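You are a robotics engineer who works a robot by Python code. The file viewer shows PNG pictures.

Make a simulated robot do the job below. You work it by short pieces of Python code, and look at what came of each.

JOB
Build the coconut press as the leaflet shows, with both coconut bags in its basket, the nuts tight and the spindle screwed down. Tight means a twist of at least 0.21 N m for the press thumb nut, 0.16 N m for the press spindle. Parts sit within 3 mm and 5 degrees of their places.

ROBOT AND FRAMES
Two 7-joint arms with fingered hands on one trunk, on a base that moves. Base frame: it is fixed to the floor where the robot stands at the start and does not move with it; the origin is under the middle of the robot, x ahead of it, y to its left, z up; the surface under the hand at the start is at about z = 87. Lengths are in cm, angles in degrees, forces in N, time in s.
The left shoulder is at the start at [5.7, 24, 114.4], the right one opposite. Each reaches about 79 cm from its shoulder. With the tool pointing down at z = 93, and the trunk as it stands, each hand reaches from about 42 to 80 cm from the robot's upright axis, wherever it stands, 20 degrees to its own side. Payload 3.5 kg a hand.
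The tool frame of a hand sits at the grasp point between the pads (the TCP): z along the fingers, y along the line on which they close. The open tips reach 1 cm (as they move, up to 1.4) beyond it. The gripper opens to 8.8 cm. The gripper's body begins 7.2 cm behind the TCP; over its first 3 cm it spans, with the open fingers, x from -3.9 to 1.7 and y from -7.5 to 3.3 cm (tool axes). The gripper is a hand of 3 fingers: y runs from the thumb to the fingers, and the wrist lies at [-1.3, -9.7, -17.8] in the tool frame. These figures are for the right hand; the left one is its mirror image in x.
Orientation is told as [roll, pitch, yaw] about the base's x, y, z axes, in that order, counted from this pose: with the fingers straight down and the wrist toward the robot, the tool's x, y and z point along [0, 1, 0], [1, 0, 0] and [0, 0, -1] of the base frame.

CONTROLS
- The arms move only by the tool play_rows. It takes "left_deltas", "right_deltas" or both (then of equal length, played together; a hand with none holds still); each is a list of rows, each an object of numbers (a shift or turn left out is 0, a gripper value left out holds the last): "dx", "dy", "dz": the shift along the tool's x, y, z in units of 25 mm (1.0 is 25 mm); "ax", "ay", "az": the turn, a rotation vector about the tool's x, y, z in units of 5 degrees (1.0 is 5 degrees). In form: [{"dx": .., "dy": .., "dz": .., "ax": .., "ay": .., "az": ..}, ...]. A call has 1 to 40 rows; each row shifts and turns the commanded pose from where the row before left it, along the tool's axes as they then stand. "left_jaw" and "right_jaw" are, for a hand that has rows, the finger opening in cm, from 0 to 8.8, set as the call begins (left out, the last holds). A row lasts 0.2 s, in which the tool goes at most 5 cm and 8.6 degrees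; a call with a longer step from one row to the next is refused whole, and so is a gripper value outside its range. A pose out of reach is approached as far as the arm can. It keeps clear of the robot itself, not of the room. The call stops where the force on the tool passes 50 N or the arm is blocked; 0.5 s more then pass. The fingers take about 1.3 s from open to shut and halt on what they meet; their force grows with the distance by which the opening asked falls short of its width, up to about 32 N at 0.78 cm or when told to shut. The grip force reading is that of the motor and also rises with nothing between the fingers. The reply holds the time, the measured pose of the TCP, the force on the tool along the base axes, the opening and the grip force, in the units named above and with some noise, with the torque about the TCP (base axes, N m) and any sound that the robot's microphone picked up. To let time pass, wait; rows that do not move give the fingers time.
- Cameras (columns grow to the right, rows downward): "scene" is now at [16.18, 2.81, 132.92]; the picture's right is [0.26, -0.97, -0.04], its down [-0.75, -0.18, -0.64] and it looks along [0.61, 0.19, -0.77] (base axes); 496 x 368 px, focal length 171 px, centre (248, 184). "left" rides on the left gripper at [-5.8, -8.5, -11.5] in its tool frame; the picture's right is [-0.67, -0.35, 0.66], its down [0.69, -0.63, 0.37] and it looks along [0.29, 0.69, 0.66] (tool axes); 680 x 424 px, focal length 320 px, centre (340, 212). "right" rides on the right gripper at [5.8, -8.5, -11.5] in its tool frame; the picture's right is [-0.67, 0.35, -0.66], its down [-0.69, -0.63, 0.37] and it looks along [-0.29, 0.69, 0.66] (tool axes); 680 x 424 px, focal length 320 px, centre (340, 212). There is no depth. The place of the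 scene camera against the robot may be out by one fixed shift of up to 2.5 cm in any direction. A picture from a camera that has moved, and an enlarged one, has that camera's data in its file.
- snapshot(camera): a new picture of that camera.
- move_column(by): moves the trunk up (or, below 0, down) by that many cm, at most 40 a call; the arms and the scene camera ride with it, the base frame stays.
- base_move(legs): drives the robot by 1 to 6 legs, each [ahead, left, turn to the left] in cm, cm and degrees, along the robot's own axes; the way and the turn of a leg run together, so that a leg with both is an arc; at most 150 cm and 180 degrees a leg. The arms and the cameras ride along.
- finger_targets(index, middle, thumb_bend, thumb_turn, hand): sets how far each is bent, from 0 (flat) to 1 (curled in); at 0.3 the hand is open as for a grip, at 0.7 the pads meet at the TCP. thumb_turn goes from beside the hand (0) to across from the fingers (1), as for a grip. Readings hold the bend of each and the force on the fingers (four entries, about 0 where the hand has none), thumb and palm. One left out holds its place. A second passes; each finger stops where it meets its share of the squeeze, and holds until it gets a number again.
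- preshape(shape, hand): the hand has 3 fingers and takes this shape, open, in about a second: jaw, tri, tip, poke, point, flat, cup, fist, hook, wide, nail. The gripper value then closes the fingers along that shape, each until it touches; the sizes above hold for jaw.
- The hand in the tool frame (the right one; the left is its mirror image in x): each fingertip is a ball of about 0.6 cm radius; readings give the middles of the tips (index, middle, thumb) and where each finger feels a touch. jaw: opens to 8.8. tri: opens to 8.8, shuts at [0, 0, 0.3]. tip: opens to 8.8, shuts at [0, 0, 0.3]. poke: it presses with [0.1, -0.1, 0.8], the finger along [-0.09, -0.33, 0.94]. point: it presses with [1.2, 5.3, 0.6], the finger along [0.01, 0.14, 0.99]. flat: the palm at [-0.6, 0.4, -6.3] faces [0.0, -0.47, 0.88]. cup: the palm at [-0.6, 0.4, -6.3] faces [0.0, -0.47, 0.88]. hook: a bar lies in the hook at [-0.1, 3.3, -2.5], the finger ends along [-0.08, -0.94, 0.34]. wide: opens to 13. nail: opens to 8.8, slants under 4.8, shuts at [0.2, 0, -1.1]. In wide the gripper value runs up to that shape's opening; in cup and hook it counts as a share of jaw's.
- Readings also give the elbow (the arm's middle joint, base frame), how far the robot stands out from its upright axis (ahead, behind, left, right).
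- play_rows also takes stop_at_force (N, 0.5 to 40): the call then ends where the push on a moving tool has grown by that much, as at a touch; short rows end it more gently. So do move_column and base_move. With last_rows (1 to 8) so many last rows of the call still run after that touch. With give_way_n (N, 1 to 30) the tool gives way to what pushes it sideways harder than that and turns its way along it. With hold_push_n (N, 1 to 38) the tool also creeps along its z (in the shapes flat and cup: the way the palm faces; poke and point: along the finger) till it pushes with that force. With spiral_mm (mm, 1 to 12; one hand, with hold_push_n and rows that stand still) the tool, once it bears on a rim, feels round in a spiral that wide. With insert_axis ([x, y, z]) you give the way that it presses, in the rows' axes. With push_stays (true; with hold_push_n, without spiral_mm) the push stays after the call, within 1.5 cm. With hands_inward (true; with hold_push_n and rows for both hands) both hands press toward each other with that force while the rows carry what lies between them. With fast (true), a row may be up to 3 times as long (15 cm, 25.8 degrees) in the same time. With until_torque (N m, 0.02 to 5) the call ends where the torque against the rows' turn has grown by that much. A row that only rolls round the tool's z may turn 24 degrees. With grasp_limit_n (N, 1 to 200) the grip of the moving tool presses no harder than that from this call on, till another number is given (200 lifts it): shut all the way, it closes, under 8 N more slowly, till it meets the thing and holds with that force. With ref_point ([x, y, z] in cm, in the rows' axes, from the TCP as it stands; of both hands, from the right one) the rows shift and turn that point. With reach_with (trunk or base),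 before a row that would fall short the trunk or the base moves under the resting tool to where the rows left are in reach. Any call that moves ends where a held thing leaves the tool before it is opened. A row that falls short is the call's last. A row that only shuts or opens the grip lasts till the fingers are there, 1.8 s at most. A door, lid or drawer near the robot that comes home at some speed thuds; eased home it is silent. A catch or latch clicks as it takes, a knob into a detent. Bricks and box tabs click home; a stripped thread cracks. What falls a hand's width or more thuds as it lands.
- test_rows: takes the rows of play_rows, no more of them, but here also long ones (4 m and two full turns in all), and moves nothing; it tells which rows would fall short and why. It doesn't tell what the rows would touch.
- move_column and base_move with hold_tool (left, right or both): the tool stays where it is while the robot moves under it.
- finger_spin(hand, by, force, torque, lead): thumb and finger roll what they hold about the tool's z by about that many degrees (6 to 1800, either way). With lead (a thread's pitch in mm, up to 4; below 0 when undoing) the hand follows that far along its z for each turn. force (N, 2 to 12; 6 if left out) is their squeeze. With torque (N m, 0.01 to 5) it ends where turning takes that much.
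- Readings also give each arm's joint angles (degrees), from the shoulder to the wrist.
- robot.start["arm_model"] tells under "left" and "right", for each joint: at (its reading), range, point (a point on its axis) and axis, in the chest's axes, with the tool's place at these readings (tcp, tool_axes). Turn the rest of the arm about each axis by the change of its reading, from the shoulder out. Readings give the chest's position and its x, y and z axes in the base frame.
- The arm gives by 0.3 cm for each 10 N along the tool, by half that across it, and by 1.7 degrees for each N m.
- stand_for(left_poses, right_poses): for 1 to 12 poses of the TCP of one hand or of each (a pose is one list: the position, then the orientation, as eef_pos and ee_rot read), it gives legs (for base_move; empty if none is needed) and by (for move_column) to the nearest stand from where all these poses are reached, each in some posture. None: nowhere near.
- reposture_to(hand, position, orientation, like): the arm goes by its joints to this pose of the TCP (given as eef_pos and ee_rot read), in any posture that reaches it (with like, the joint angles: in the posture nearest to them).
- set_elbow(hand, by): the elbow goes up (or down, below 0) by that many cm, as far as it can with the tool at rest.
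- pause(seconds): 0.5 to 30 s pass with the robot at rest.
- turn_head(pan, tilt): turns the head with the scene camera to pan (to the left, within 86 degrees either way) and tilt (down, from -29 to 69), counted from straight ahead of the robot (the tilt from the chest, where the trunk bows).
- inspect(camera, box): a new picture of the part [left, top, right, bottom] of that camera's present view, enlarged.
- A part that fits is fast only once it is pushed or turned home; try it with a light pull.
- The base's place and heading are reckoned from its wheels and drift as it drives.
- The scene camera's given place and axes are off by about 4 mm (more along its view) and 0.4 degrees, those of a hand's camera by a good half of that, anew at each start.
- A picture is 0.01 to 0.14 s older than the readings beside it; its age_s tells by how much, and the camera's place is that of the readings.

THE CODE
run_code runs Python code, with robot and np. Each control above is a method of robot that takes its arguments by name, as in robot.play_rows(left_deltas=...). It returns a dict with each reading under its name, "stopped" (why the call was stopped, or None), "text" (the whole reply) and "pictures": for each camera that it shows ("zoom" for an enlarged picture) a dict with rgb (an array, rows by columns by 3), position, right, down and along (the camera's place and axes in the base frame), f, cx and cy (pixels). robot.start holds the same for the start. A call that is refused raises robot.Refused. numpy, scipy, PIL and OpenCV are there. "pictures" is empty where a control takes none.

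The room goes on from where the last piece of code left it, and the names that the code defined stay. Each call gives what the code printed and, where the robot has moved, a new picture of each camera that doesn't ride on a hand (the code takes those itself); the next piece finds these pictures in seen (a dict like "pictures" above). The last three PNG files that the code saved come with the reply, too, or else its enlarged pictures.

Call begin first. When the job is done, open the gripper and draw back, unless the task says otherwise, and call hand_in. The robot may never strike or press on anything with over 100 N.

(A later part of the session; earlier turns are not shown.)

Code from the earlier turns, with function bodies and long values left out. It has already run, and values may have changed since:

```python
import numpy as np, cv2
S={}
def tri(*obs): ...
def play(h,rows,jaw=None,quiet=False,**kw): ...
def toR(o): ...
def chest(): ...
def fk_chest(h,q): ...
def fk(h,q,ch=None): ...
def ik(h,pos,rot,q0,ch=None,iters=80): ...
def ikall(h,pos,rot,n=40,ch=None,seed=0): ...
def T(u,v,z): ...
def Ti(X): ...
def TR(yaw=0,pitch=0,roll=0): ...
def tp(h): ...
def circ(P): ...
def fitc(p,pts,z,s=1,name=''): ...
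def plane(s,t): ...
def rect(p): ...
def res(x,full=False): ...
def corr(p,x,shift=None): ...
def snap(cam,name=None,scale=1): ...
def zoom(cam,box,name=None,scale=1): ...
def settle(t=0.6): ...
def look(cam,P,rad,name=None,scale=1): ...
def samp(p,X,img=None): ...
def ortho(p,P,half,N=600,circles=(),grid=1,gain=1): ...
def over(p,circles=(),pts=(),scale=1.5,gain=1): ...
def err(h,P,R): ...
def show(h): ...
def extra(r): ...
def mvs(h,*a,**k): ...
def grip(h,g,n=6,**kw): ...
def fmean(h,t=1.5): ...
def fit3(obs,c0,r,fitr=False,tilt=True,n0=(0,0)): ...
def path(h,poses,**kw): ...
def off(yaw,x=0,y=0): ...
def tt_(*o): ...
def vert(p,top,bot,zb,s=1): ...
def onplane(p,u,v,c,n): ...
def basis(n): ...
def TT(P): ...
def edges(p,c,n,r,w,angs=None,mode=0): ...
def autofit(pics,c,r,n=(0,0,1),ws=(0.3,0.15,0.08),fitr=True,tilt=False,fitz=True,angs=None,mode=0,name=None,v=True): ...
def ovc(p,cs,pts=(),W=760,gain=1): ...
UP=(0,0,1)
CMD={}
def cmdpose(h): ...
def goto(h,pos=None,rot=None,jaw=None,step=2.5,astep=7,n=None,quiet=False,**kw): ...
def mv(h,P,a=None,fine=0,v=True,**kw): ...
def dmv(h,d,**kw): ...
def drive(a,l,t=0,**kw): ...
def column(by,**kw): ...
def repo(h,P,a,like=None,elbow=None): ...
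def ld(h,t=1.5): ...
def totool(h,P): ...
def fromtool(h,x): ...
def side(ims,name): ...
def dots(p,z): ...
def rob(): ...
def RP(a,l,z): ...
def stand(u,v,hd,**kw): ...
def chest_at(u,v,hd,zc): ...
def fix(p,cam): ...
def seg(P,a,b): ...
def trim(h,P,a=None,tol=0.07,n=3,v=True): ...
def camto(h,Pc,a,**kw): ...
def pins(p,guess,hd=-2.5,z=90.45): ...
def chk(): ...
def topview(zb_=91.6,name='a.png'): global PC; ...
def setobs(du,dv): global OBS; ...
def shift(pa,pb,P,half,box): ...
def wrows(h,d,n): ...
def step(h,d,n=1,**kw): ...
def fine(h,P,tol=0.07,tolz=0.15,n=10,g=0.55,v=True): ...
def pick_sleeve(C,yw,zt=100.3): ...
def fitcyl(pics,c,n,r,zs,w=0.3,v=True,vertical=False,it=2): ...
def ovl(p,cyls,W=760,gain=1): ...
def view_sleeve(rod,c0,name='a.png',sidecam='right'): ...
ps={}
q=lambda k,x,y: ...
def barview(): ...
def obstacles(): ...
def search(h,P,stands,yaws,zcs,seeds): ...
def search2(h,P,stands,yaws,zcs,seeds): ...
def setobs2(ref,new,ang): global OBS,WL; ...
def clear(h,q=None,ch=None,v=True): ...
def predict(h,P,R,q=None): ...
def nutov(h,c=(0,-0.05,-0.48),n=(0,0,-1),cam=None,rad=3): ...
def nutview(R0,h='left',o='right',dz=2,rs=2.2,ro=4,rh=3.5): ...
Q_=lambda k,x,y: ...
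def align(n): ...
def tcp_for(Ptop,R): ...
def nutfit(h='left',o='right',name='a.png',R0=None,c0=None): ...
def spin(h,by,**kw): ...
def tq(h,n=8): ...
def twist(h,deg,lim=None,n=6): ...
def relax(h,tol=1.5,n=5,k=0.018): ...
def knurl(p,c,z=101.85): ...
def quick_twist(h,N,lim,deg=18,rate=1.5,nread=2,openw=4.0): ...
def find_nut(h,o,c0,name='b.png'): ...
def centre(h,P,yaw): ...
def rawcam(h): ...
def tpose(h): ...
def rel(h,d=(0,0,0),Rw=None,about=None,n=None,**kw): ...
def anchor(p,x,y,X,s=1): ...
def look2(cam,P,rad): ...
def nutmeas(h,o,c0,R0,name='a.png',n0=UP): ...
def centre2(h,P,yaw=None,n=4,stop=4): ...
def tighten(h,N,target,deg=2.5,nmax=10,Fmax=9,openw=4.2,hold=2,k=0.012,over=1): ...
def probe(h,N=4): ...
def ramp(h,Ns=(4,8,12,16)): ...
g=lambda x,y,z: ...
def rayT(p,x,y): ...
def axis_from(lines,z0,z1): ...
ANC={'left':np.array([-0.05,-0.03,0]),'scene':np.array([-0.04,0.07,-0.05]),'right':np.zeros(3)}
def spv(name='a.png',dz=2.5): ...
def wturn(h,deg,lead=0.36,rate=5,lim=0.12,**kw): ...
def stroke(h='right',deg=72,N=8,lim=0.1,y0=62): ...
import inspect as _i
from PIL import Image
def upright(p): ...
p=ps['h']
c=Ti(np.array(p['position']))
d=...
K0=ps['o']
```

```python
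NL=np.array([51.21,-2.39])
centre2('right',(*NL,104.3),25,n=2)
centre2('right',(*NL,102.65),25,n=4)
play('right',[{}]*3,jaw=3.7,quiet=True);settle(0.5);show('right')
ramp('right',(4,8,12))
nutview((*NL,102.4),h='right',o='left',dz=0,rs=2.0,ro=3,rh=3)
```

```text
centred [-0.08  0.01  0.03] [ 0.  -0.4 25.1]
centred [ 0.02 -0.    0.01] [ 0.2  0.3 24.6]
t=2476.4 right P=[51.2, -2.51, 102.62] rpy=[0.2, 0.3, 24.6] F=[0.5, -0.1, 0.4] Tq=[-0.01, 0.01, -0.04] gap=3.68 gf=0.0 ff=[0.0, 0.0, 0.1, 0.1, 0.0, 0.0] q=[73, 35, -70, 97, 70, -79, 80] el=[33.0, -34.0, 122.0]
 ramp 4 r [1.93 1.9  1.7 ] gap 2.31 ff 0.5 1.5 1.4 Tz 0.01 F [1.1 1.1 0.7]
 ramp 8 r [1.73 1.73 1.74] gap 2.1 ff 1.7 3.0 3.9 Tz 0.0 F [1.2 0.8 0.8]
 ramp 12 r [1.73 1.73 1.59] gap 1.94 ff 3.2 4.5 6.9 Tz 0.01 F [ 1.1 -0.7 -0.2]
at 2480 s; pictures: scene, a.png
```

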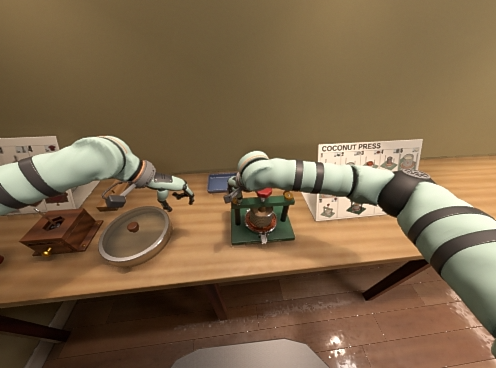

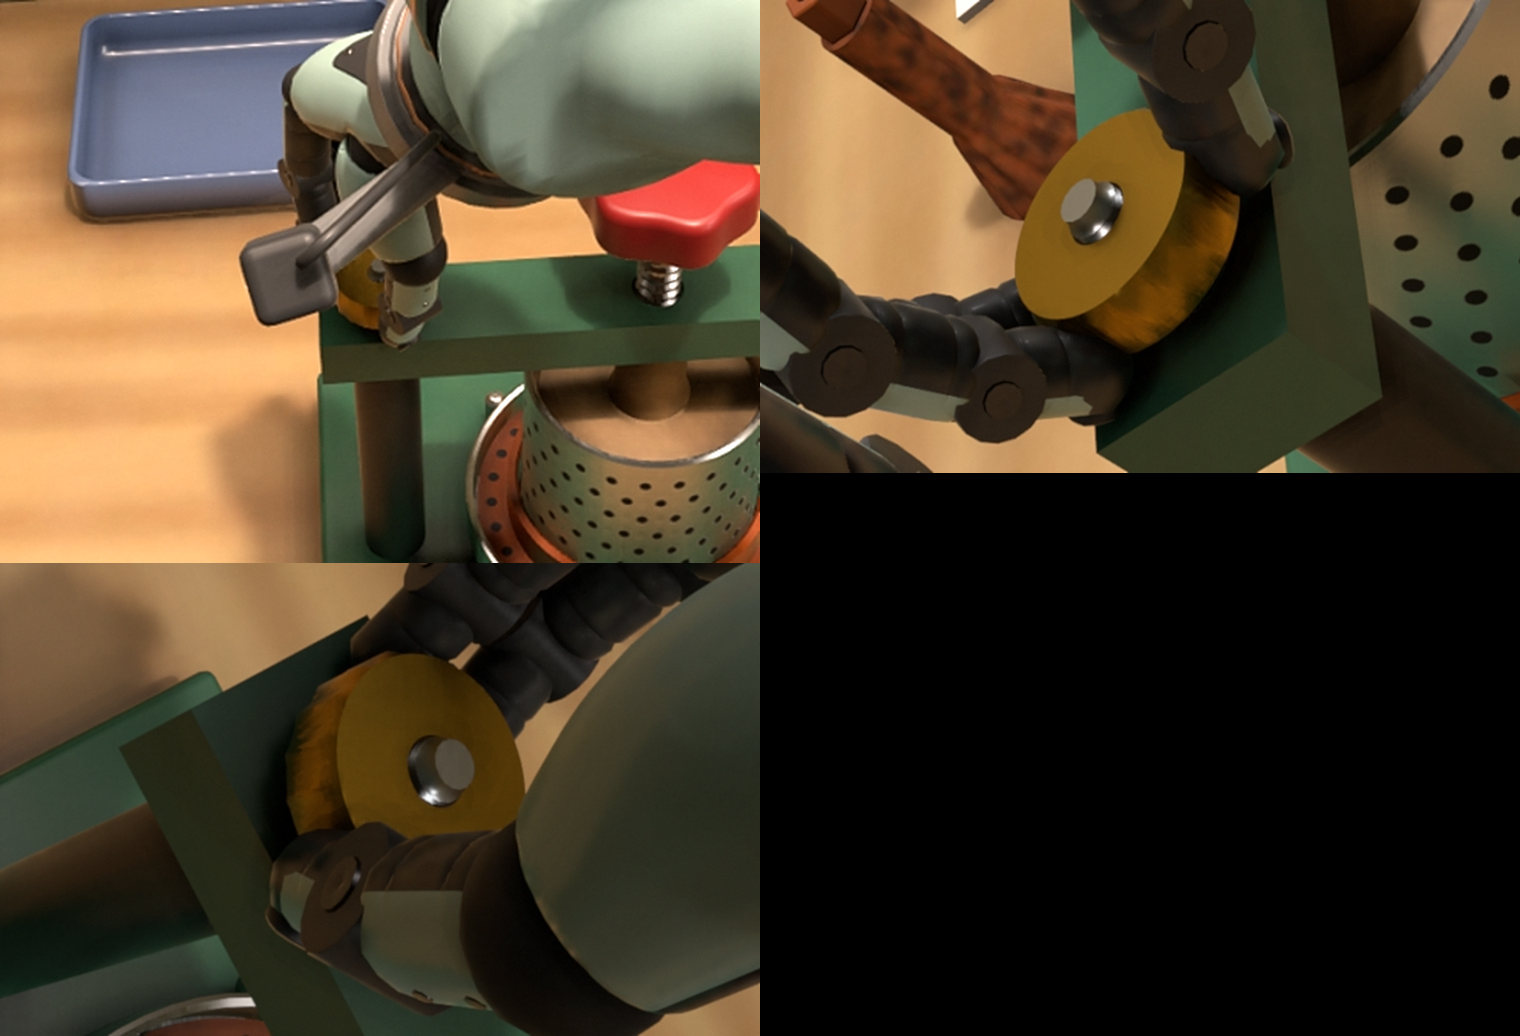

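```python
for N in (15,18,21):
    play('right',[{}]*2,jaw=0,grasp_limit_n=N,quiet=True);t=np.array(S['right_fingertips']);ff=S['right_finger forces'];F=Ti(S['right_ft_force'])
    print(' ramp',N,'r',np.linalg.norm(t[:,:2],axis=1).round(2),'gap',S['right_finger_gap'],'ff',ff[0],ff[1],ff[4],'Tz',Ti(S['right_ft_torque'])[2].round(2),'F',F.round(1))
    if np.linalg.norm(F[:2])>5: break
if np.linalg.norm(F[:2])<=5:
    tighten('right',N,0.245,deg=2,nmax=9,Fmax=7,over=2,openw=4.2,hold=2)
else:
    play('right',[{}]*3,jaw=4.2,quiet=True)
nutview((*NL,102.4),h='right',o='left',dz=0,rs=2.0,ro=3,rh=3)
side([knurl(K0,NL),knurl(ps['o'],NL)],'b.png')
```

```text
ramp 15 r [1.6  1.7  1.63] gap 2.05 ff 4.6 5.4 8.6 Tz 0.03 F [ 0.1  3.  -0.1]
 ramp 18 r [1.6  1.7  1.63] gap 1.95 ff 6.2 7.3 12.8 Tz 0.05 F [-0.3  1.4 -0.4]
 ramp 21 r [1.6  1.62 1.55] gap 1.85 ff 6.8 9.1 15.0 Tz 0.0 F [-0.7  1.7 -0.8]
grip t 2483.3 yaw 24.6 Tz -0.01 F [-0.5  1.9 -0.2] ff 8.4 9.9 17.6 tips [0.68, 1.45, 0.29] [0.14, -1.54, 0.17]
step t 2483.9 yaw 23.1 Tz 0.07 F [-0.2  3.6 -0.2] ff 9.4 11.2 18.0 tips [0.68, 1.45, 0.29] [0.14, -1.54, 0.17]
step t 2484.4 yaw 21.1 Tz 0.09 F [-0.5  3.9  0. ] ff 9.3 11.8 18.5 tips [0.69, 1.33, 0.25] [0.01, -1.49, 0.16]
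step t 2484.8 yaw 19.2 Tz 0.08 F [-1.4  3.   0.3] ff 9.2 11.6 19.1 tips [0.69, 1.33, 0.25] [-0.08, -1.49, 0.2]
step t 2485.5 yaw 16.8 Tz 0.09 F [-2.   3.5 -0.5] ff 7.2 25.6 18.9 tips [0.75, 1.26, 0.3] [-0.2, -1.39, 0.22]
step t 2486.0 yaw 15.2 Tz 0.11 F [-2.7  4.1  0.4] ff 7.2 26.0 19.7 tips [0.77, 1.17, 0.27] [-0.2, -1.39, 0.22]
step t 2486.4 yaw 13.4 Tz 0.1 F [-1.8  2.9 -0.4] ff 7.3 26.3 19.7 tips [0.79, 1.08, 0.13] [-0.34, -1.29, 0.21]
step t 2487.0 yaw 11.0 Tz 0.09 F [-1.6  4.7 -0.6] ff 8.0 30.2 18.0 tips [0.77, 0.98, 0.27] [-0.46, -1.21, 0.05]
step t 2487.8 yaw 9.1 Tz 0.12 F [-2.   6.8  0.8] ff 7.9 29.6 18.1 tips [0.77, 0.98, 0.27] [-0.46, -1.21, 0.05]
side load
t=2490.9 right P=[50.89, -1.99, 102.52] rpy=[-0.1, 0.4, 9.4] F=[-0.2, -0.2, 0.4] Tq=[0.03, 0.02, 0.03] gap=4.15 gf=0.1 ff=[0.0, 0.0, 0.1, 0.0, 0.0, 0.0] q=[75, 31, -71, 96, 70, -93, 102] el=[33.0, -32.0, 122.0]
at 2491 s; pictures: scene, a.png, b.png
```

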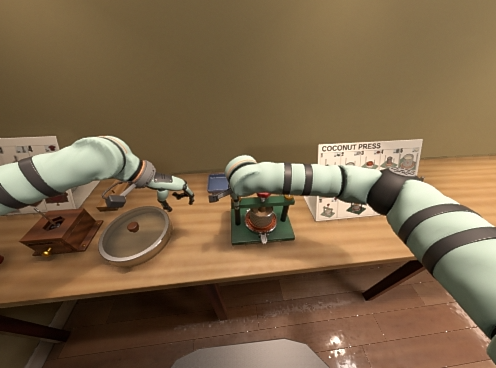

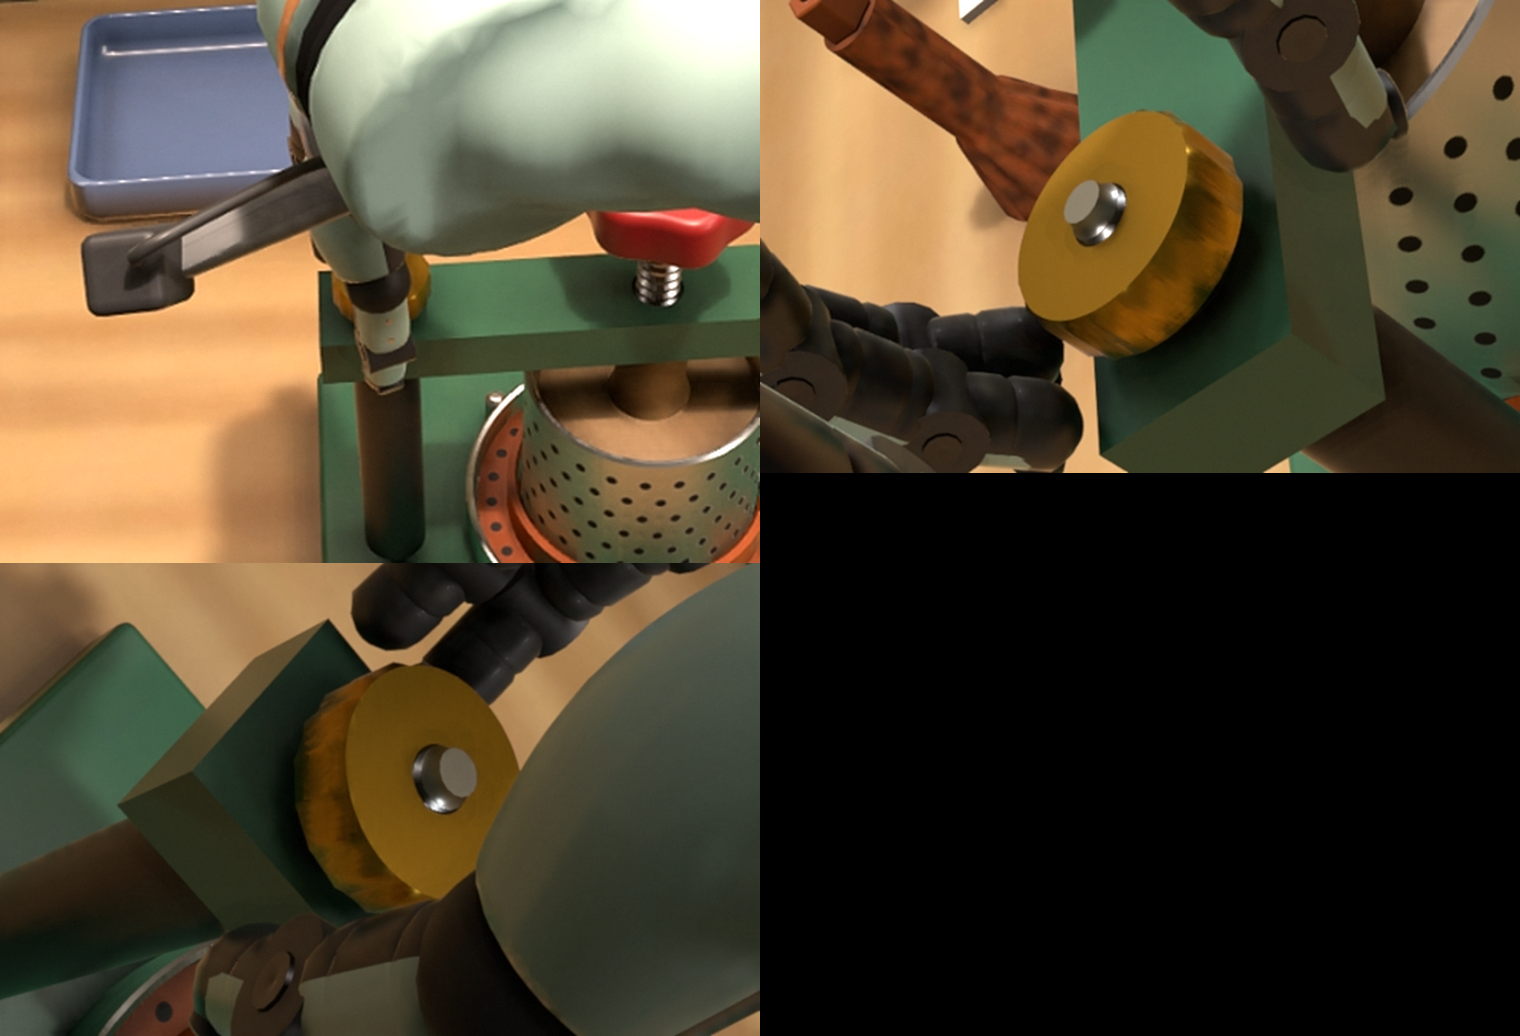

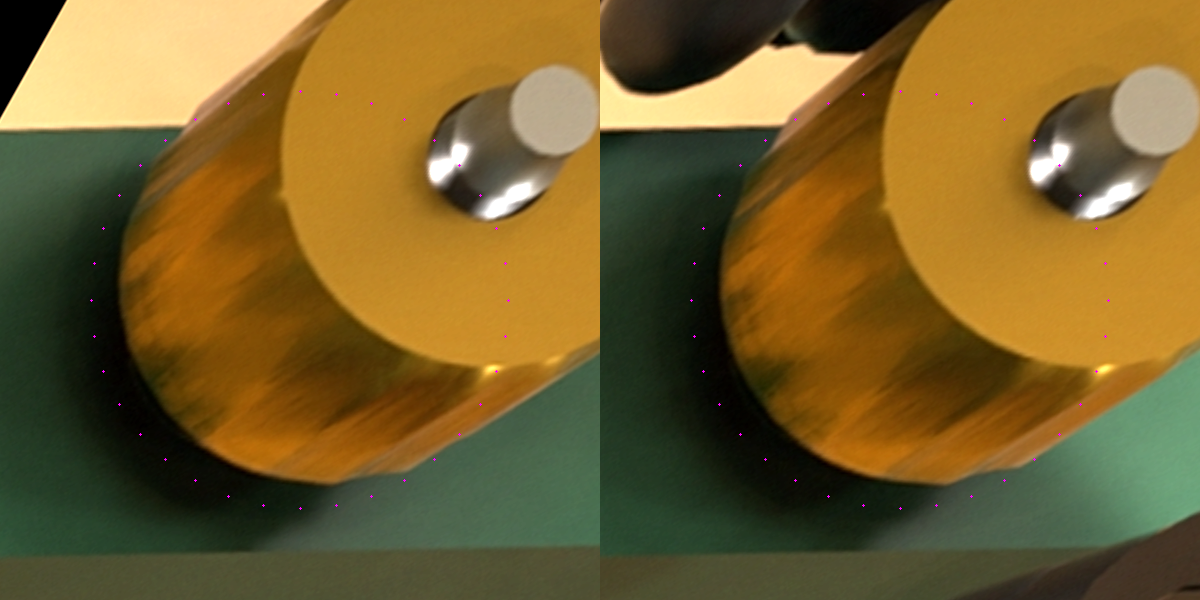

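```python
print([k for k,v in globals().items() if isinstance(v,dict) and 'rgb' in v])
K1=ps['o']
def kn(c=None,cam='left'):
    c=NL if c is None else c
    p=look(cam,np.r_[c,102.4],2.2);return knurl(p,c)
def strip(ims,name,box=(100,300,560,520),cols=3):
    ims=[(i if isinstance(i,Image.Image) else Image.fromarray(np.asarray(i))).crop(box) for i in ims]
    w,h=ims[0].size;rows=(len(ims)+cols-1)//cols;o=Image.new('RGB',(w*cols,h*rows))
    from PIL import ImageDraw
    for i,im in enumerate(ims):
        d=ImageDraw.Draw(im);d.text((4,4),str(i),fill=(255,255,255))
        o.paste(im,((i//rows)*w,(i%rows)*h))
    o.save(name)
def st(tag,h='right'):
    t=np.array(S[h+'_fingertips']);ff=S[h+'_finger forces'];F=Ti(S[h+'_ft_force']);tz=Ti(S[h+'_ft_torque'])[2]
    print(tag,'yaw',tp(h)[1][2],'Tz',round(tz,2),'F',F.round(1),'ff',ff[0],ff[1],ff[4],'r',np.linalg.norm(t[:,:2],axis=1).round(2),'tips',t[:,:2].round(2).tolist());return tz,F
centre2('right',(*NL,102.7),38,n=4)
play('right',[{}]*3,jaw=3.7,quiet=True);settle(0.5);st('open');ims=[kn()]
play('right',[{}]*5,jaw=0,grasp_limit_n=3,quiet=True);st('3N');settle(0.5);st('3N')
play('right',[{}]*3,jaw=0,grasp_limit_n=5,quiet=True);st('5N');settle(0.5);st('5N')
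play('right',[{}]*3,jaw=0,grasp_limit_n=7,quiet=True);st('7N');settle(0.5);st('7N');ims.append(kn())
for i in range(6):
    r=play('right',[dict(az=2/5)],quiet=True);extra(r);tz,F=st('step');ims.append(kn())
    if np.linalg.norm(F[:2])>5: break
play('right',[{}]*3,jaw=4.2,quiet=True);CMD.pop('right',None);settle(0.5);ims.append(kn())
strip(ims,'b.png')
```

```text
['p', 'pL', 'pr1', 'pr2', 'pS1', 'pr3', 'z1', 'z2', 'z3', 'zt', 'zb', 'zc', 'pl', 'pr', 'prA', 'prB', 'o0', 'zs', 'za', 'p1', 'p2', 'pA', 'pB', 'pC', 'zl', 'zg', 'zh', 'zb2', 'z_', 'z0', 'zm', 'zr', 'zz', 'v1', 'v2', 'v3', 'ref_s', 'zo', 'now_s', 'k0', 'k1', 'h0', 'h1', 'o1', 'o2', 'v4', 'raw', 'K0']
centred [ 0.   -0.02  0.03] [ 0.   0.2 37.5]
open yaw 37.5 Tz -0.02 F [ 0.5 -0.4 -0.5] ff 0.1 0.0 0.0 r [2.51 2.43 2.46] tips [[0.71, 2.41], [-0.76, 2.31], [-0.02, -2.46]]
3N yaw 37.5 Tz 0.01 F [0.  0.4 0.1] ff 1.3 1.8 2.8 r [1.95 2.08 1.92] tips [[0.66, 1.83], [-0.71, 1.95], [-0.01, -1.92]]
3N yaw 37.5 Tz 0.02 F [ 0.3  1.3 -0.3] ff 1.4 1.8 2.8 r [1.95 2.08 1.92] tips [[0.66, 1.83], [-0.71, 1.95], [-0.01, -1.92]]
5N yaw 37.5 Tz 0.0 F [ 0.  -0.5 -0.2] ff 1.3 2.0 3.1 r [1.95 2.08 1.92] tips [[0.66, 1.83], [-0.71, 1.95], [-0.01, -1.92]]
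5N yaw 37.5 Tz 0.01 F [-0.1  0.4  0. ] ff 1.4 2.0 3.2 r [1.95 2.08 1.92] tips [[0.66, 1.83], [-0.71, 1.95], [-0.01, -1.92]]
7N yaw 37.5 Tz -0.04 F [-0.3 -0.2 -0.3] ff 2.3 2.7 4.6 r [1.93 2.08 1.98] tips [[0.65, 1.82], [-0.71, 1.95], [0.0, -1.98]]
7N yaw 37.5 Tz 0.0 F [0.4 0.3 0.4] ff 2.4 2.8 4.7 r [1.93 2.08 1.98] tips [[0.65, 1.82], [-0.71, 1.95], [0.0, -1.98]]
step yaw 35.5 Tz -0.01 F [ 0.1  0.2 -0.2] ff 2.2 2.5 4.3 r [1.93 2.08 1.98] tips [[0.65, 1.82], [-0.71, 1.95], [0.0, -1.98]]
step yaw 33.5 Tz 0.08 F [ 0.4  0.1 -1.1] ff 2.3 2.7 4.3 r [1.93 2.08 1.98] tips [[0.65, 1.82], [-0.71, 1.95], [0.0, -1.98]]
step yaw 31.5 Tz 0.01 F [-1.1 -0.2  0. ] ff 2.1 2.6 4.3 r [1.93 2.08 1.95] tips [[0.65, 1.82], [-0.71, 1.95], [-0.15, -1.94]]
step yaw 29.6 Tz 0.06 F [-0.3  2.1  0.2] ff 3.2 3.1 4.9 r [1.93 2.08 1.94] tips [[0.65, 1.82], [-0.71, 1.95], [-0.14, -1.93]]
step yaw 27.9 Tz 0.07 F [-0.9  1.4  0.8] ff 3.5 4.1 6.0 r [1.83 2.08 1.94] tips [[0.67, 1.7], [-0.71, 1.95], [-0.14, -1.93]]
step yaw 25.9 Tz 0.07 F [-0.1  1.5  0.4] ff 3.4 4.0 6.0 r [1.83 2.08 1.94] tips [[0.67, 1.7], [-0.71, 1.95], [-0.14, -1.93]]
at 2511 s; pictures: scene, b.png
```

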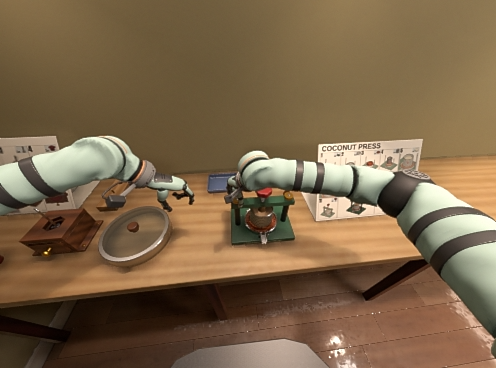

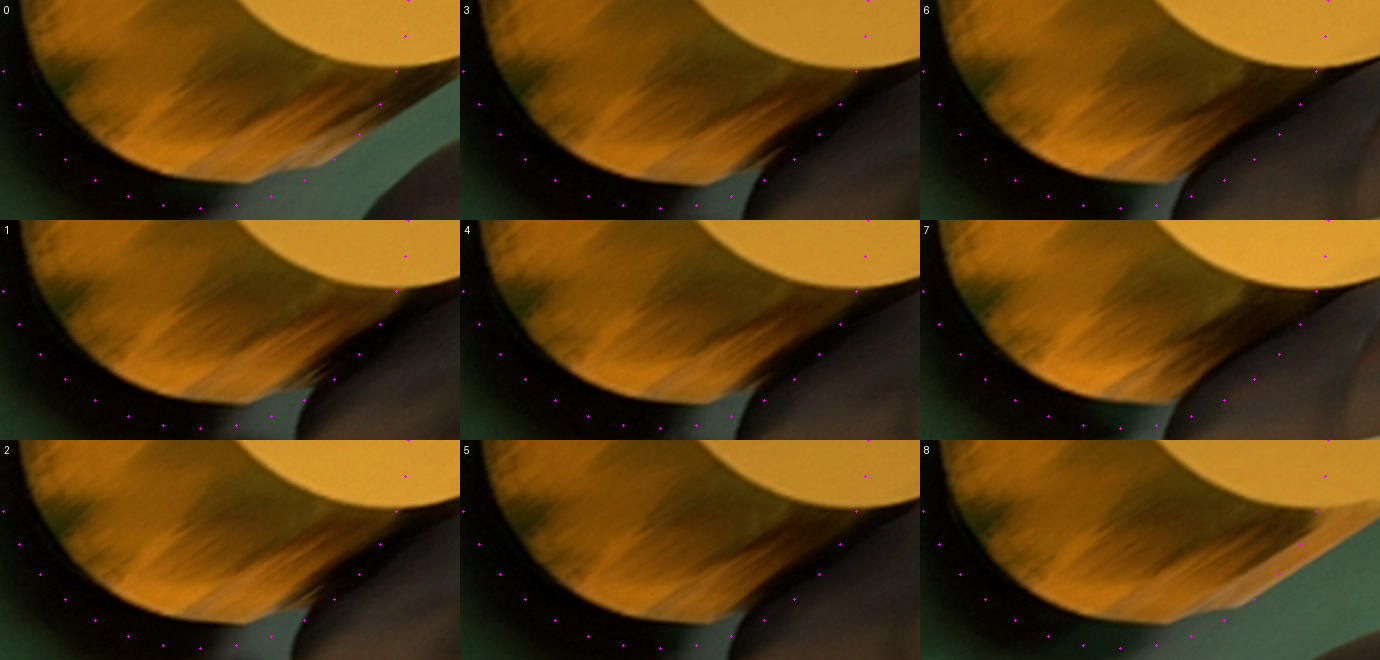

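```python
def probe(c,yaw,Ns,nst,deg=2,z=102.7,Fmax=5,tmax=0.3,cam='left'):
    centre2('right',(*c,z),yaw,n=4)
    play('right',[{}]*3,jaw=3.7,quiet=True);settle(0.5);ims=[kn(c,cam)];ok=True
    for i,N in enumerate(Ns):
        play('right',[{}]*(5 if i==0 else 3),jaw=0,grasp_limit_n=N,quiet=True);tz,F=st('%dN'%N)
        if np.linalg.norm(F[:2])>Fmax or np.linalg.norm(np.array(S['right_fingertips'])[:,:2],axis=1).min()<1.68: ok=False;print('bad grip');break
    if ok:
        settle(0.5);st('held');ims.append(kn(c,cam))
        for i in range(nst):
            r=play('right',[dict(az=deg/5)],quiet=True);extra(r);tz,F=st('step%d'%(i+2));ims.append(kn(c,cam))
            if np.linalg.norm(F[:2])>Fmax or tz>tmax: break
    play('right',[{}]*3,jaw=4.2,quiet=True);CMD.pop('right',None);settle(0.5);ims.append(kn(c,cam));return ims
ims=probe(NL,48,(3,5,7,10,13,16),6)
strip(ims,'b.png')
```

```text
centred [-0.    0.04 -0.08] [-0.1 -0.2 47.8]
3N yaw 47.8 Tz -0.01 F [ 0.   0.1 -0.3] ff 1.9 2.8 3.2 r [1.79 1.8  2.03] tips [[0.75, 1.63], [-0.76, 1.63], [0.03, -2.03]]
5N yaw 47.8 Tz 0.02 F [0.7 1.2 0.3] ff 2.6 3.1 4.4 r [1.85 1.88 1.84] tips [[0.84, 1.65], [-0.76, 1.72], [0.06, -1.84]]
7N yaw 47.8 Tz -0.02 F [0.7 0.6 0.6] ff 3.5 4.5 7.2 r [1.84 1.74 1.93] tips [[0.85, 1.63], [-0.78, 1.55], [0.01, -1.93]]
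10N yaw 47.8 Tz 0.0 F [ 0.7 -0.5 -0.5] ff 4.7 5.7 9.5 r [1.84 1.85 1.93] tips [[0.85, 1.63], [-0.73, 1.7], [0.01, -1.93]]
13N yaw 47.8 Tz 0.07 F [ 0.   0.3 -0.2] ff 6.2 6.8 11.9 r [1.78 1.75 1.93] tips [[0.72, 1.63], [-0.72, 1.6], [0.01, -1.93]]
16N yaw 47.8 Tz -0.01 F [ 0.6  0.3 -0.7] ff 6.9 8.6 14.4 r [1.68 1.7  1.8 ] tips [[0.81, 1.47], [-0.76, 1.52], [0.04, -1.8]]
bad grip
at 2528 s; pictures: scene, b.png
```

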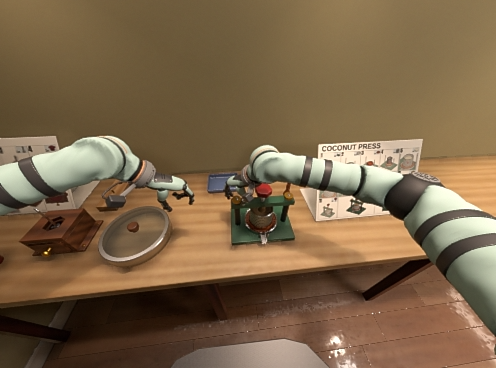

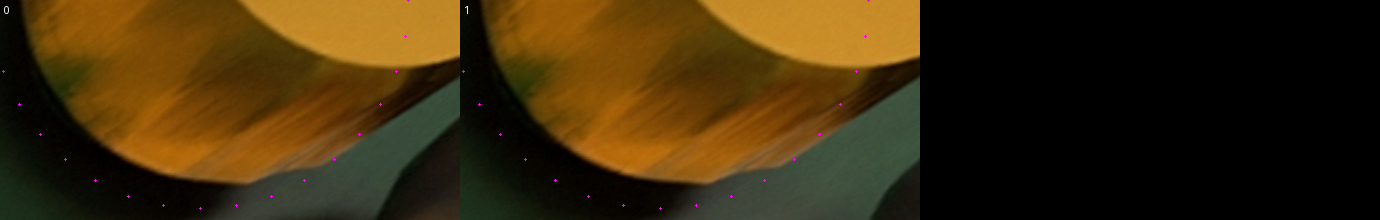

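```python
def probe(c,yaw,Ns,nst,deg=2,z=102.7,Fmax=5,tmax=0.3,cam='left',rmin=1.5,rows=3,r0=5):
    centre2('right',(*c,z),yaw,n=4)
    play('right',[{}]*3,jaw=3.7,quiet=True);settle(0.5);ims=[kn(c,cam)];ok=True
    for i,N in enumerate(Ns):
        play('right',[{}]*(r0 if i==0 else rows),jaw=0,grasp_limit_n=N,quiet=True);tz,F=st('%dN'%N)
        if np.linalg.norm(F[:2])>Fmax or np.linalg.norm(np.array(S['right_fingertips'])[:,:2],axis=1).min()<rmin: ok=False;print('bad grip');break
    if ok:
        ims.append(kn(c,cam))
        for i in range(nst):
            r=play('right',[dict(az=deg/5)],quiet=True);extra(r);tz,F=st('step%d'%(i+2));ims.append(kn(c,cam))
            if np.linalg.norm(F[:2])>Fmax or tz>tmax: break
    play('right',[{}]*3,jaw=4.2,quiet=True);CMD.pop('right',None);settle(0.5);ims.append(kn(c,cam));return ims
ims=probe(NL,50,(3,6,10,14),6,deg=2.5)
strip(ims,'b.png')
```

```text
centred [ 0.03  0.09 -0.02] [-0.1  0.  49.6]
3N yaw 49.6 Tz 0.02 F [1.4 0.6 0.1] ff 1.8 2.1 2.7 r [1.95 2.03 1.91] tips [[0.69, 1.82], [-0.73, 1.89], [0.03, -1.91]]
6N yaw 49.6 Tz 0.0 F [-1.   1.1 -0.3] ff 2.3 2.7 4.4 r [1.85 2.03 1.87] tips [[0.8, 1.67], [-0.73, 1.89], [-0.06, -1.87]]
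10N yaw 49.6 Tz 0.03 F [-0.4  0.  -0.4] ff 5.0 5.5 9.8 r [1.85 1.93 1.87] tips [[0.8, 1.67], [-0.75, 1.78], [-0.06, -1.87]]
14N yaw 49.6 Tz 0.03 F [0.7 0.8 0.3] ff 6.8 7.3 13.0 r [1.8  1.96 1.87] tips [[0.82, 1.6], [-0.71, 1.83], [-0.06, -1.87]]
step2 yaw 47.5 Tz 0.02 F [-1.   0.1  1.2] ff 6.9 7.1 13.4 r [1.8  1.96 1.83] tips [[0.82, 1.6], [-0.71, 1.83], [-0.06, -1.83]]
step3 yaw 45.0 Tz 0.03 F [-1.3  1.1  0.3] ff 6.7 7.0 13.1 r [1.8  1.96 1.88] tips [[0.82, 1.6], [-0.71, 1.83], [-0.04, -1.88]]
step4 yaw 42.7 Tz 0.07 F [-1.5 -0.3 -0.1] ff 6.8 6.9 14.0 r [1.8  1.88 1.88] tips [[0.82, 1.6], [-0.72, 1.74], [-0.04, -1.88]]
step5 yaw 40.0 Tz 0.17 F [-0.7  0.9  0. ] ff 7.7 6.6 14.2 r [1.8  1.98 1.75] tips [[0.82, 1.6], [-0.74, 1.84], [-0.23, -1.73]]
step6 yaw 37.7 Tz 0.22 F [-0.4  2.2 -0.3] ff 9.7 7.0 14.3 r [1.8  1.98 1.75] tips [[0.82, 1.6], [-0.74, 1.84], [-0.23, -1.73]]
step7 yaw 35.4 Tz 0.14 F [-0.6  4.4  0.1] ff 8.2 7.4 10.0 r [1.78 2.04 1.77] tips [[0.69, 1.64], [-0.73, 1.91], [0.35, -1.73]]
at 2545 s; pictures: scene, b.png
```

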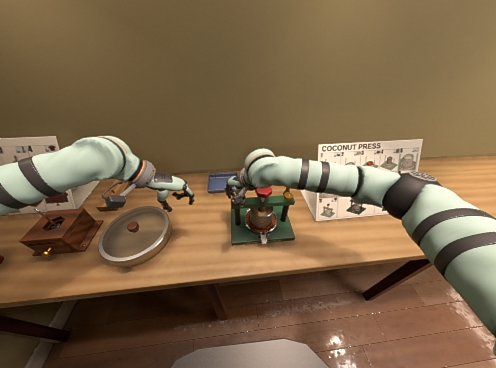

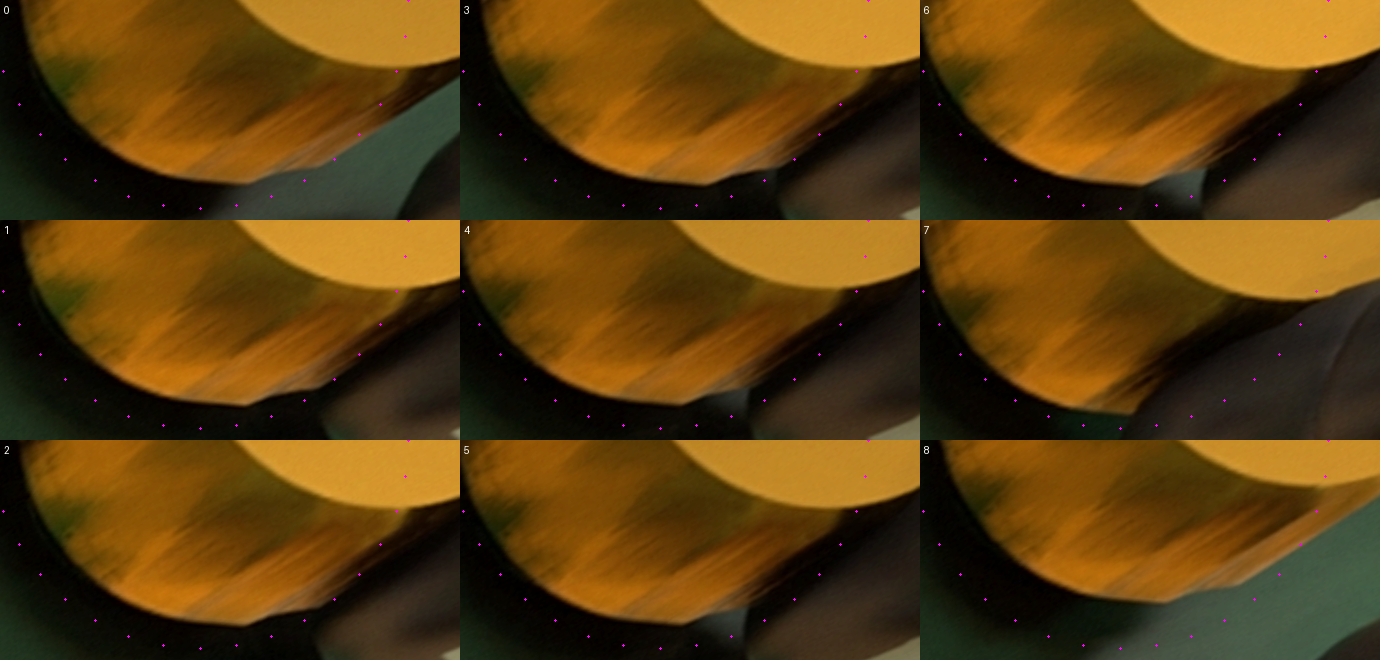

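```python
def probe(c,yaw,Ns,nst,deg=2,z=102.7,Fmax=5,tmax=0.3,cam='left',rmin=1.5,rows=3,r0=5,first=None):
    centre2('right',(*c,z),yaw,n=4)
    play('right',[{}]*3,jaw=3.7,quiet=True);settle(0.5);ims=[kn(c,cam)];ok=True
    for i,N in enumerate(Ns):
        play('right',[{}]*(r0 if i==0 else rows),jaw=0,grasp_limit_n=N,quiet=True);tz,F=st('%dN'%N)
        if np.linalg.norm(F[:2])>Fmax or np.linalg.norm(np.array(S['right_fingertips'])[:,:2],axis=1).min()<rmin: ok=False;print('bad grip');break
    if ok:
        ims.append(kn(c,cam));pk=0
        for i in range(nst):
            r=play('right',[dict(az=(first if (i==0 and first) else deg)/5)],quiet=True);extra(r);tz,F=st('step%d'%(i+2));ims.append(kn(c,cam));pk=max(pk,tz)
            if np.linalg.norm(F[:2])>Fmax or tz>tmax or tz<pk-0.07: break
    play('right',[{}]*3,jaw=4.2,quiet=True);CMD.pop('right',None);settle(0.5);ims.append(kn(c,cam));return ims
ims=probe(NL,52,(3,6,10,14,19),6,deg=2.5,first=5,rmin=1.7)
strip(ims,'b.png',box=(100,270,560,520))
```

```text
centred [-0.02  0.02 -0.02] [-0.2  0.  51.4]
3N yaw 51.4 Tz -0.02 F [-0.2  0.3  1.1] ff 2.1 0.7 2.7 r [1.73 1.85 1.86] tips [[0.83, 1.52], [-0.66, 1.73], [-0.05, -1.86]]
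6N yaw 51.4 Tz -0.03 F [0.4 0.4 0. ] ff 4.2 2.1 5.6 r [1.56 1.85 1.67] tips [[0.79, 1.35], [-0.66, 1.73], [-0.04, -1.67]]
bad grip
at 2560 s; pictures: scene, b.png
```

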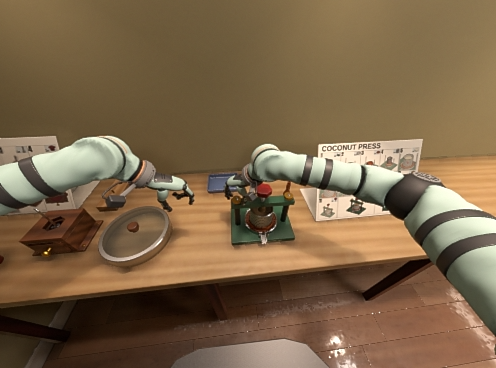

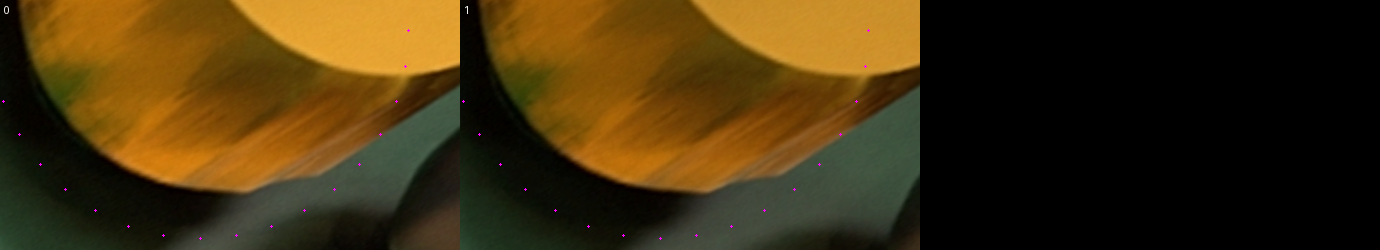

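```python
play('right',[{}]*3,jaw=3.7,quiet=True);settle(0.5);st('open');print(S['right_fingertips'],S.get('right_finger bends'),tpose('right'))
play('right',[{}]*5,jaw=0,grasp_limit_n=3,quiet=True);st('3');print(S['right_fingertips'])
r=play('right',[{}]*3,jaw=0,grasp_limit_n=6,quiet=True);st('6');print(r['text'])
C=np.r_[NL,102.3]
ps['s']=look('scene',C,2.0);ps['o']=look('left',C,3);ps['h']=look('right',C,2.8)
side([ovl(ps[k],[(np.r_[NL,101.85],UP,1.5,0,1.02)],gain=1.7) for k in 'soh'],'a.png')
```

```text
open yaw 51.4 Tz 0.02 F [-0.3  0.2  0. ] ff 0.0 0.0 0.0 r [2.49 2.61 2.46] tips [[0.75, 2.37], [-0.8, 2.48], [0.09, -2.46]]
[[0.75, 2.37, 0.43], [-0.8, 2.48, 0.28], [0.09, -2.46, 0.31]] None [ 51.18893993  -2.38915836 102.7260938 ]
3 yaw 51.4 Tz 0.02 F [0.4 0.5 0.3] ff 2.6 1.9 3.4 r [1.88 2.   1.99] tips [[0.7, 1.75], [-0.71, 1.87], [-0.05, -1.99]]
[[0.7, 1.75, 0.4], [-0.71, 1.87, 0.3], [-0.05, -1.99, 0.32]]
6 yaw 51.4 Tz -0.02 F [ 1.2 -0.   0.4] ff 3.4 3.2 6.0 r [1.87 1.92 1.78] tips [[0.79, 1.69], [-0.67, 1.8], [0.01, -1.78]]
time: 2563.6
left_eef_pos: [37.44, 28.25, 108.21]
left_ee_rot: [-0.1, 0.1, -46.8]
left_ft_force: [-0.4, -0.2, 0.1]
left_mean force: [-0.02, 0.16, -0.04]
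left_ft_torque: [0.03, 0.01, 0.03]
left_finger_gap: 4.21
left_finger_force: 0.1
left_shape: tip
left_bend: [0.5, 0.93, 0.52, 1.0]
left_finger forces: [0.0, 0.1, 0.1, 0.0, 0.1, 0.1]
left_fingertips: [[0.02, 2.8, 0.23], [0.71, -0.35, -4.04], [0.1, -2.82, 0.2]]
left_joint angles: [63.9, 66.6, -57.1, 109.4, 114.0, -65.6, 1.3]
left_elbow: [5.65, 49.29, 125.28]
right_eef_pos: [48.68, 15.98, 102.68]
right_ee_rot: [-0.2, -0.1, 72.4]
right_ft_force: [1.1, 0.4, 0.4]
right_mean force: [0.29, 0.73, 0.35]
right_ft_torque: [0.0, -0.06, -0.02]
right_finger_gap: 2.2
right_finger_force: 5.9
right_shape: tri
right_bend: [0.59, 0.59, 0.59, 1.0]
right_finger forces: [3.4, 3.2, 0.1, 0.0, 6.0, 0.1]
right_fingertips: [[0.79, 1.69, 0.41], [-0.67, 1.8, 0.39], [0.01, -1.78, 0.2]]
right_touch: [[0.59, 1.31, 0.43], [-0.53, 1.48, 0.4], [-0.01, -1.47, 0.32]]
right_joint angles: [71.2, 37.4, -66.3, 92.1, 82.8, -64.3, 37.2]
right_elbow: [43.19, -22.29, 121.13]
right joints allow a turn about the tool's z of: [100.0, -90.0]
trunk travel left (down, up): [-34.1, 11.3]
robot x, y, heading: [0.94, -2.72, 22.0]
stands out: [55.5, 25.8, 53.2, 40.0]
chest position: [-0.3, -3.37, 126.6]
chest axes: [[0.927, 0.373, -0.0387], [-0.3733, 0.9277, -0.0007], [0.0357, 0.0151, 0.9993]]
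head pan, tilt: [-4.9, 39.9]
at 2564 s; pictures: scene, a.png
```

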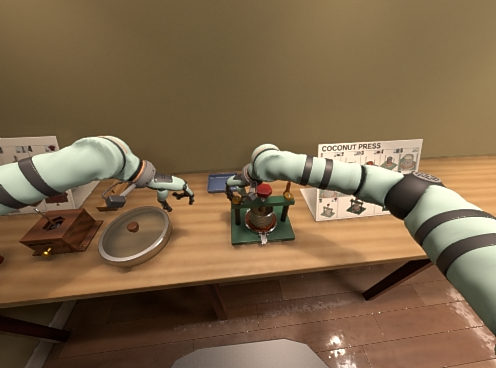

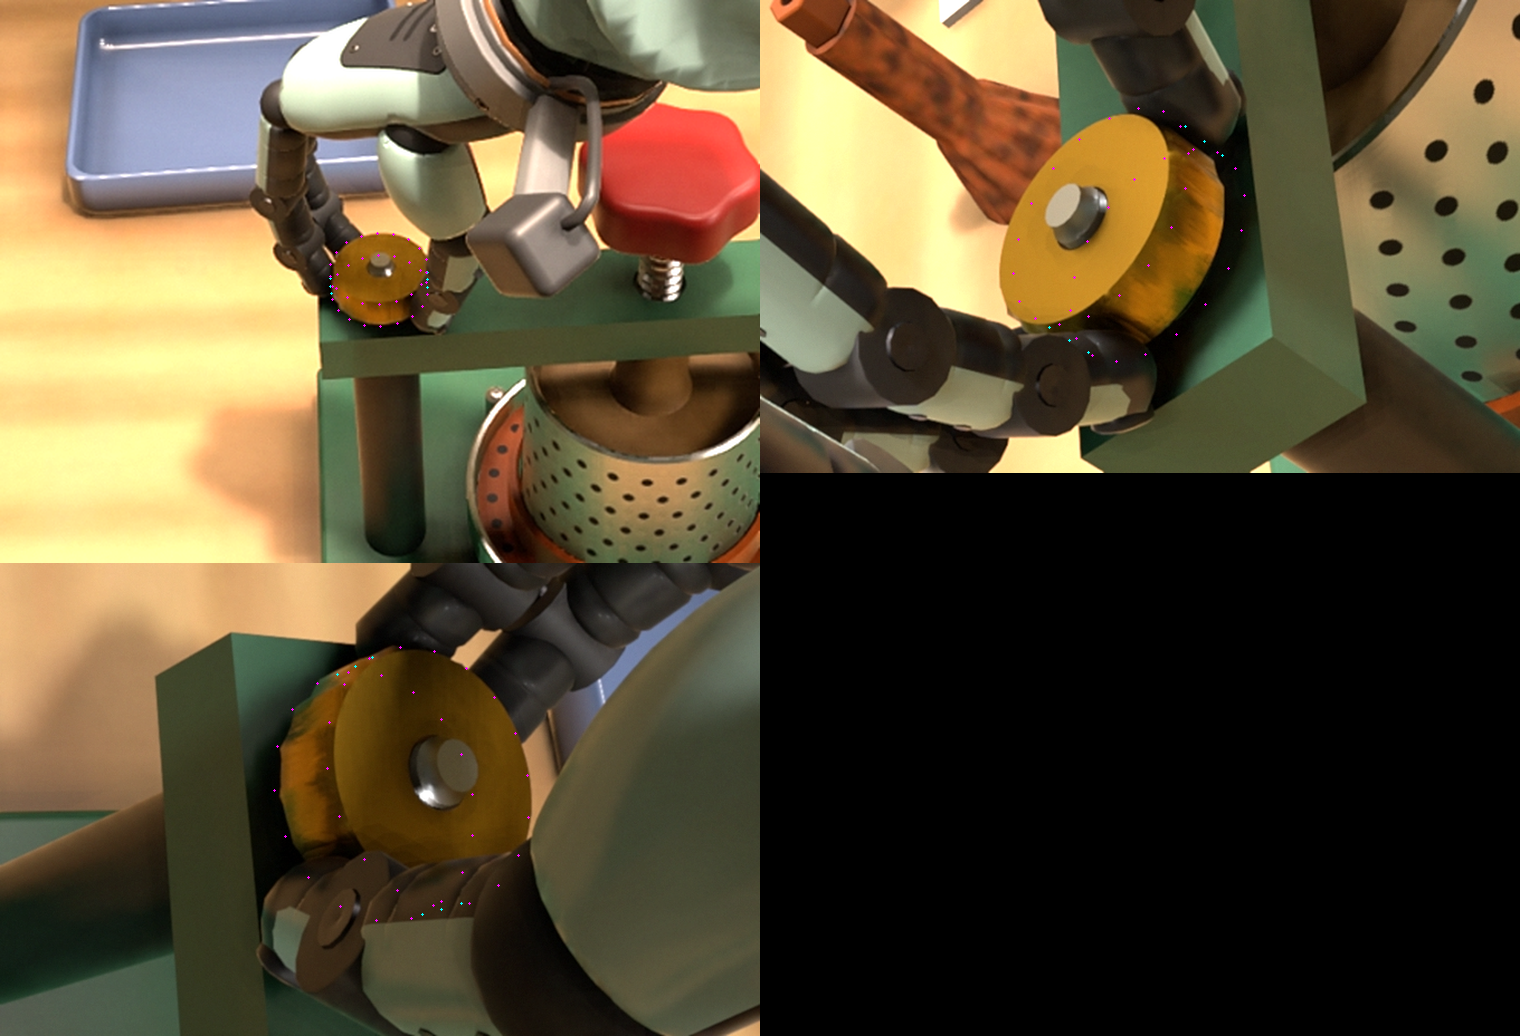

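```python
def twist(c,Ns,lim=0.27,n=7,deg=2.5,cam='left',rmin=1.62):
    ims=[kn(c,cam)];ok=True
    for N in Ns:
        play('right',[{}]*2,jaw=0,grasp_limit_n=N,quiet=True);tz,F=st('%dN'%N)
        if np.linalg.norm(F[:2])>5 or np.linalg.norm(np.array(S['right_fingertips'])[:,:2],axis=1).mean()<rmin: ok=False;print('bad grip');break
    if ok:
        ims.append(kn(c,cam))
        r=play('right',[dict(az=deg/5)]*n,quiet=True,until_torque=lim,stop_at_force=6);extra(r);st('turned');print(r['stopped'],S['right_touch']);ims.append(kn(c,cam))
    play('right',[{}]*3,jaw=4.2,quiet=True);CMD.pop('right',None);settle(0.5);ims.append(kn(c,cam));return ims
ims=twist(NL,(10,14,19))
strip(ims,'b.png',box=(100,270,560,520),cols=2)
```

```text
10N yaw 51.4 Tz -0.01 F [-0.2 -0.   0. ] ff 5.3 5.5 9.6 r [1.83 1.95 1.95] tips [[0.73, 1.68], [-0.69, 1.82], [-0.04, -1.95]]
14N yaw 51.4 Tz 0.03 F [ 0.2  0.2 -0.1] ff 7.3 5.8 12.5 r [1.83 2.03 1.95] tips [[0.73, 1.68], [-0.83, 1.85], [-0.04, -1.95]]
19N yaw 51.4 Tz 0.03 F [-0.2  0.3 -0.7] ff 9.8 8.9 17.7 r [1.71 1.86 1.74] tips [[0.69, 1.56], [-0.87, 1.64], [-0.01, -1.74]]
   !! stopped in row 7 (right hand): the torque grew by the amount asked; the commanded pose is now the measured one
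turned yaw 34.8 Tz 0.3 F [-0.2 -0.5 -0.6] ff 13.8 8.1 21.3 r [1.76 1.9  1.77] tips [[0.91, 1.51], [-0.75, 1.75], [-0.28, -1.75]]
stopped in row 7 (right hand): the torque grew by the amount asked; the commanded pose is now the measured one [[0.73, 1.27, 0.23], [-0.7, 1.44, 0.27], [-0.18, -1.48, 0.2]]
at 2571 s; pictures: scene, b.png
```

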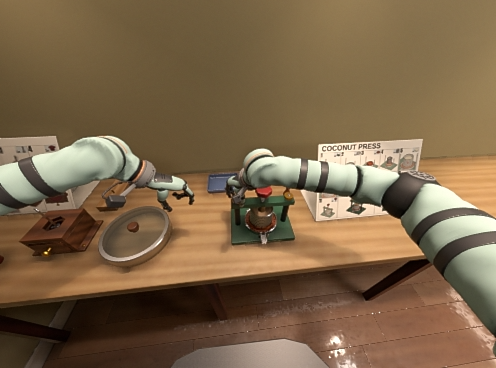

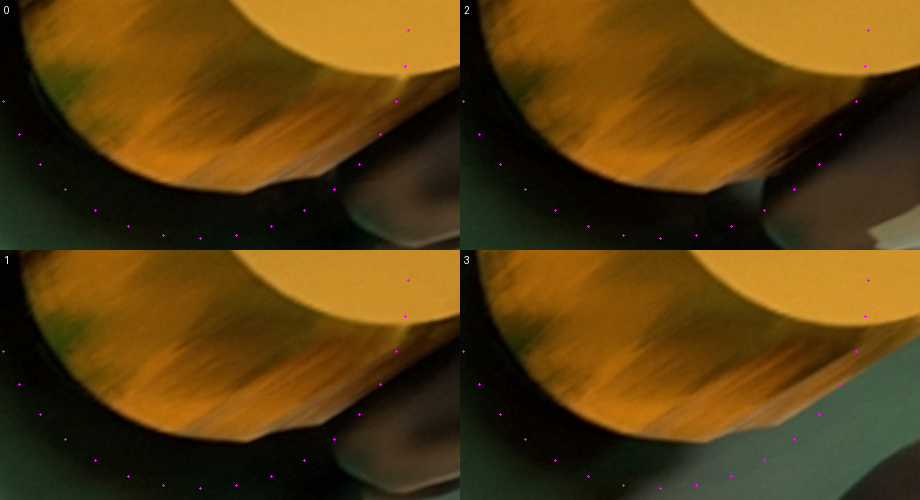

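```python
r=rel('right',(0,0,10),n=14,stop_at_force=4);show('right')
names=['k0','k1','h0','h1','o1','o2','v4','raw','now_s','ref_s','zo','v3']
from PIL import ImageDraw
o=Image.new('RGB',(4*400,3*260))
for i,k in enumerate(names):
    p=globals()[k];im=Image.fromarray(p['rgb']).resize((400,260));ImageDraw.Draw(im).text((4,4),k,fill=(0,255,255));o.paste(im,((i%4)*400,(i//4)*260));print(k,Ti(np.array(p['position'])).round(1),round(p['f']))
o.save('b.png')
```

```text
t=2575.3 right P=[51.19, -2.42, 112.47] rpy=[-0.0, 0.2, 34.4] F=[0.0, 0.3, 0.5] Tq=[0.02, -0.02, -0.06] gap=4.19 gf=0.1 ff=[0.0, 0.0, 0.0, 0.0, 0.1, 0.0] q=[82, 40, -64, 98, 87, -81, 67] el=[34.0, -36.0, 128.0]
k0 [ 34.9 -33.2 121.2] 2240
k1 [ 34.8 -33.  121.1] 2221
h0 [ 41.1  -4.8 114.2] 1586
h1 [ 41.1  -5.  114.3] 1594
o1 [ 34.9 -32.9 121.2] 2217
o2 [ 34.9 -32.9 121.2] 2221
v4 [ 72.  -76.9  99.5] 915
raw [ 41.  -18.6 118.6] 320
now_s [ 12.4 -13.2 144.7] 1085
ref_s [ 12.4 -13.2 144.7] 1085
zo [ 34.9 -32.9 121.2] 2217
v3 [ 71.9 -76.9 101.3] 1148
at 2575 s; pictures: scene, b.png
```

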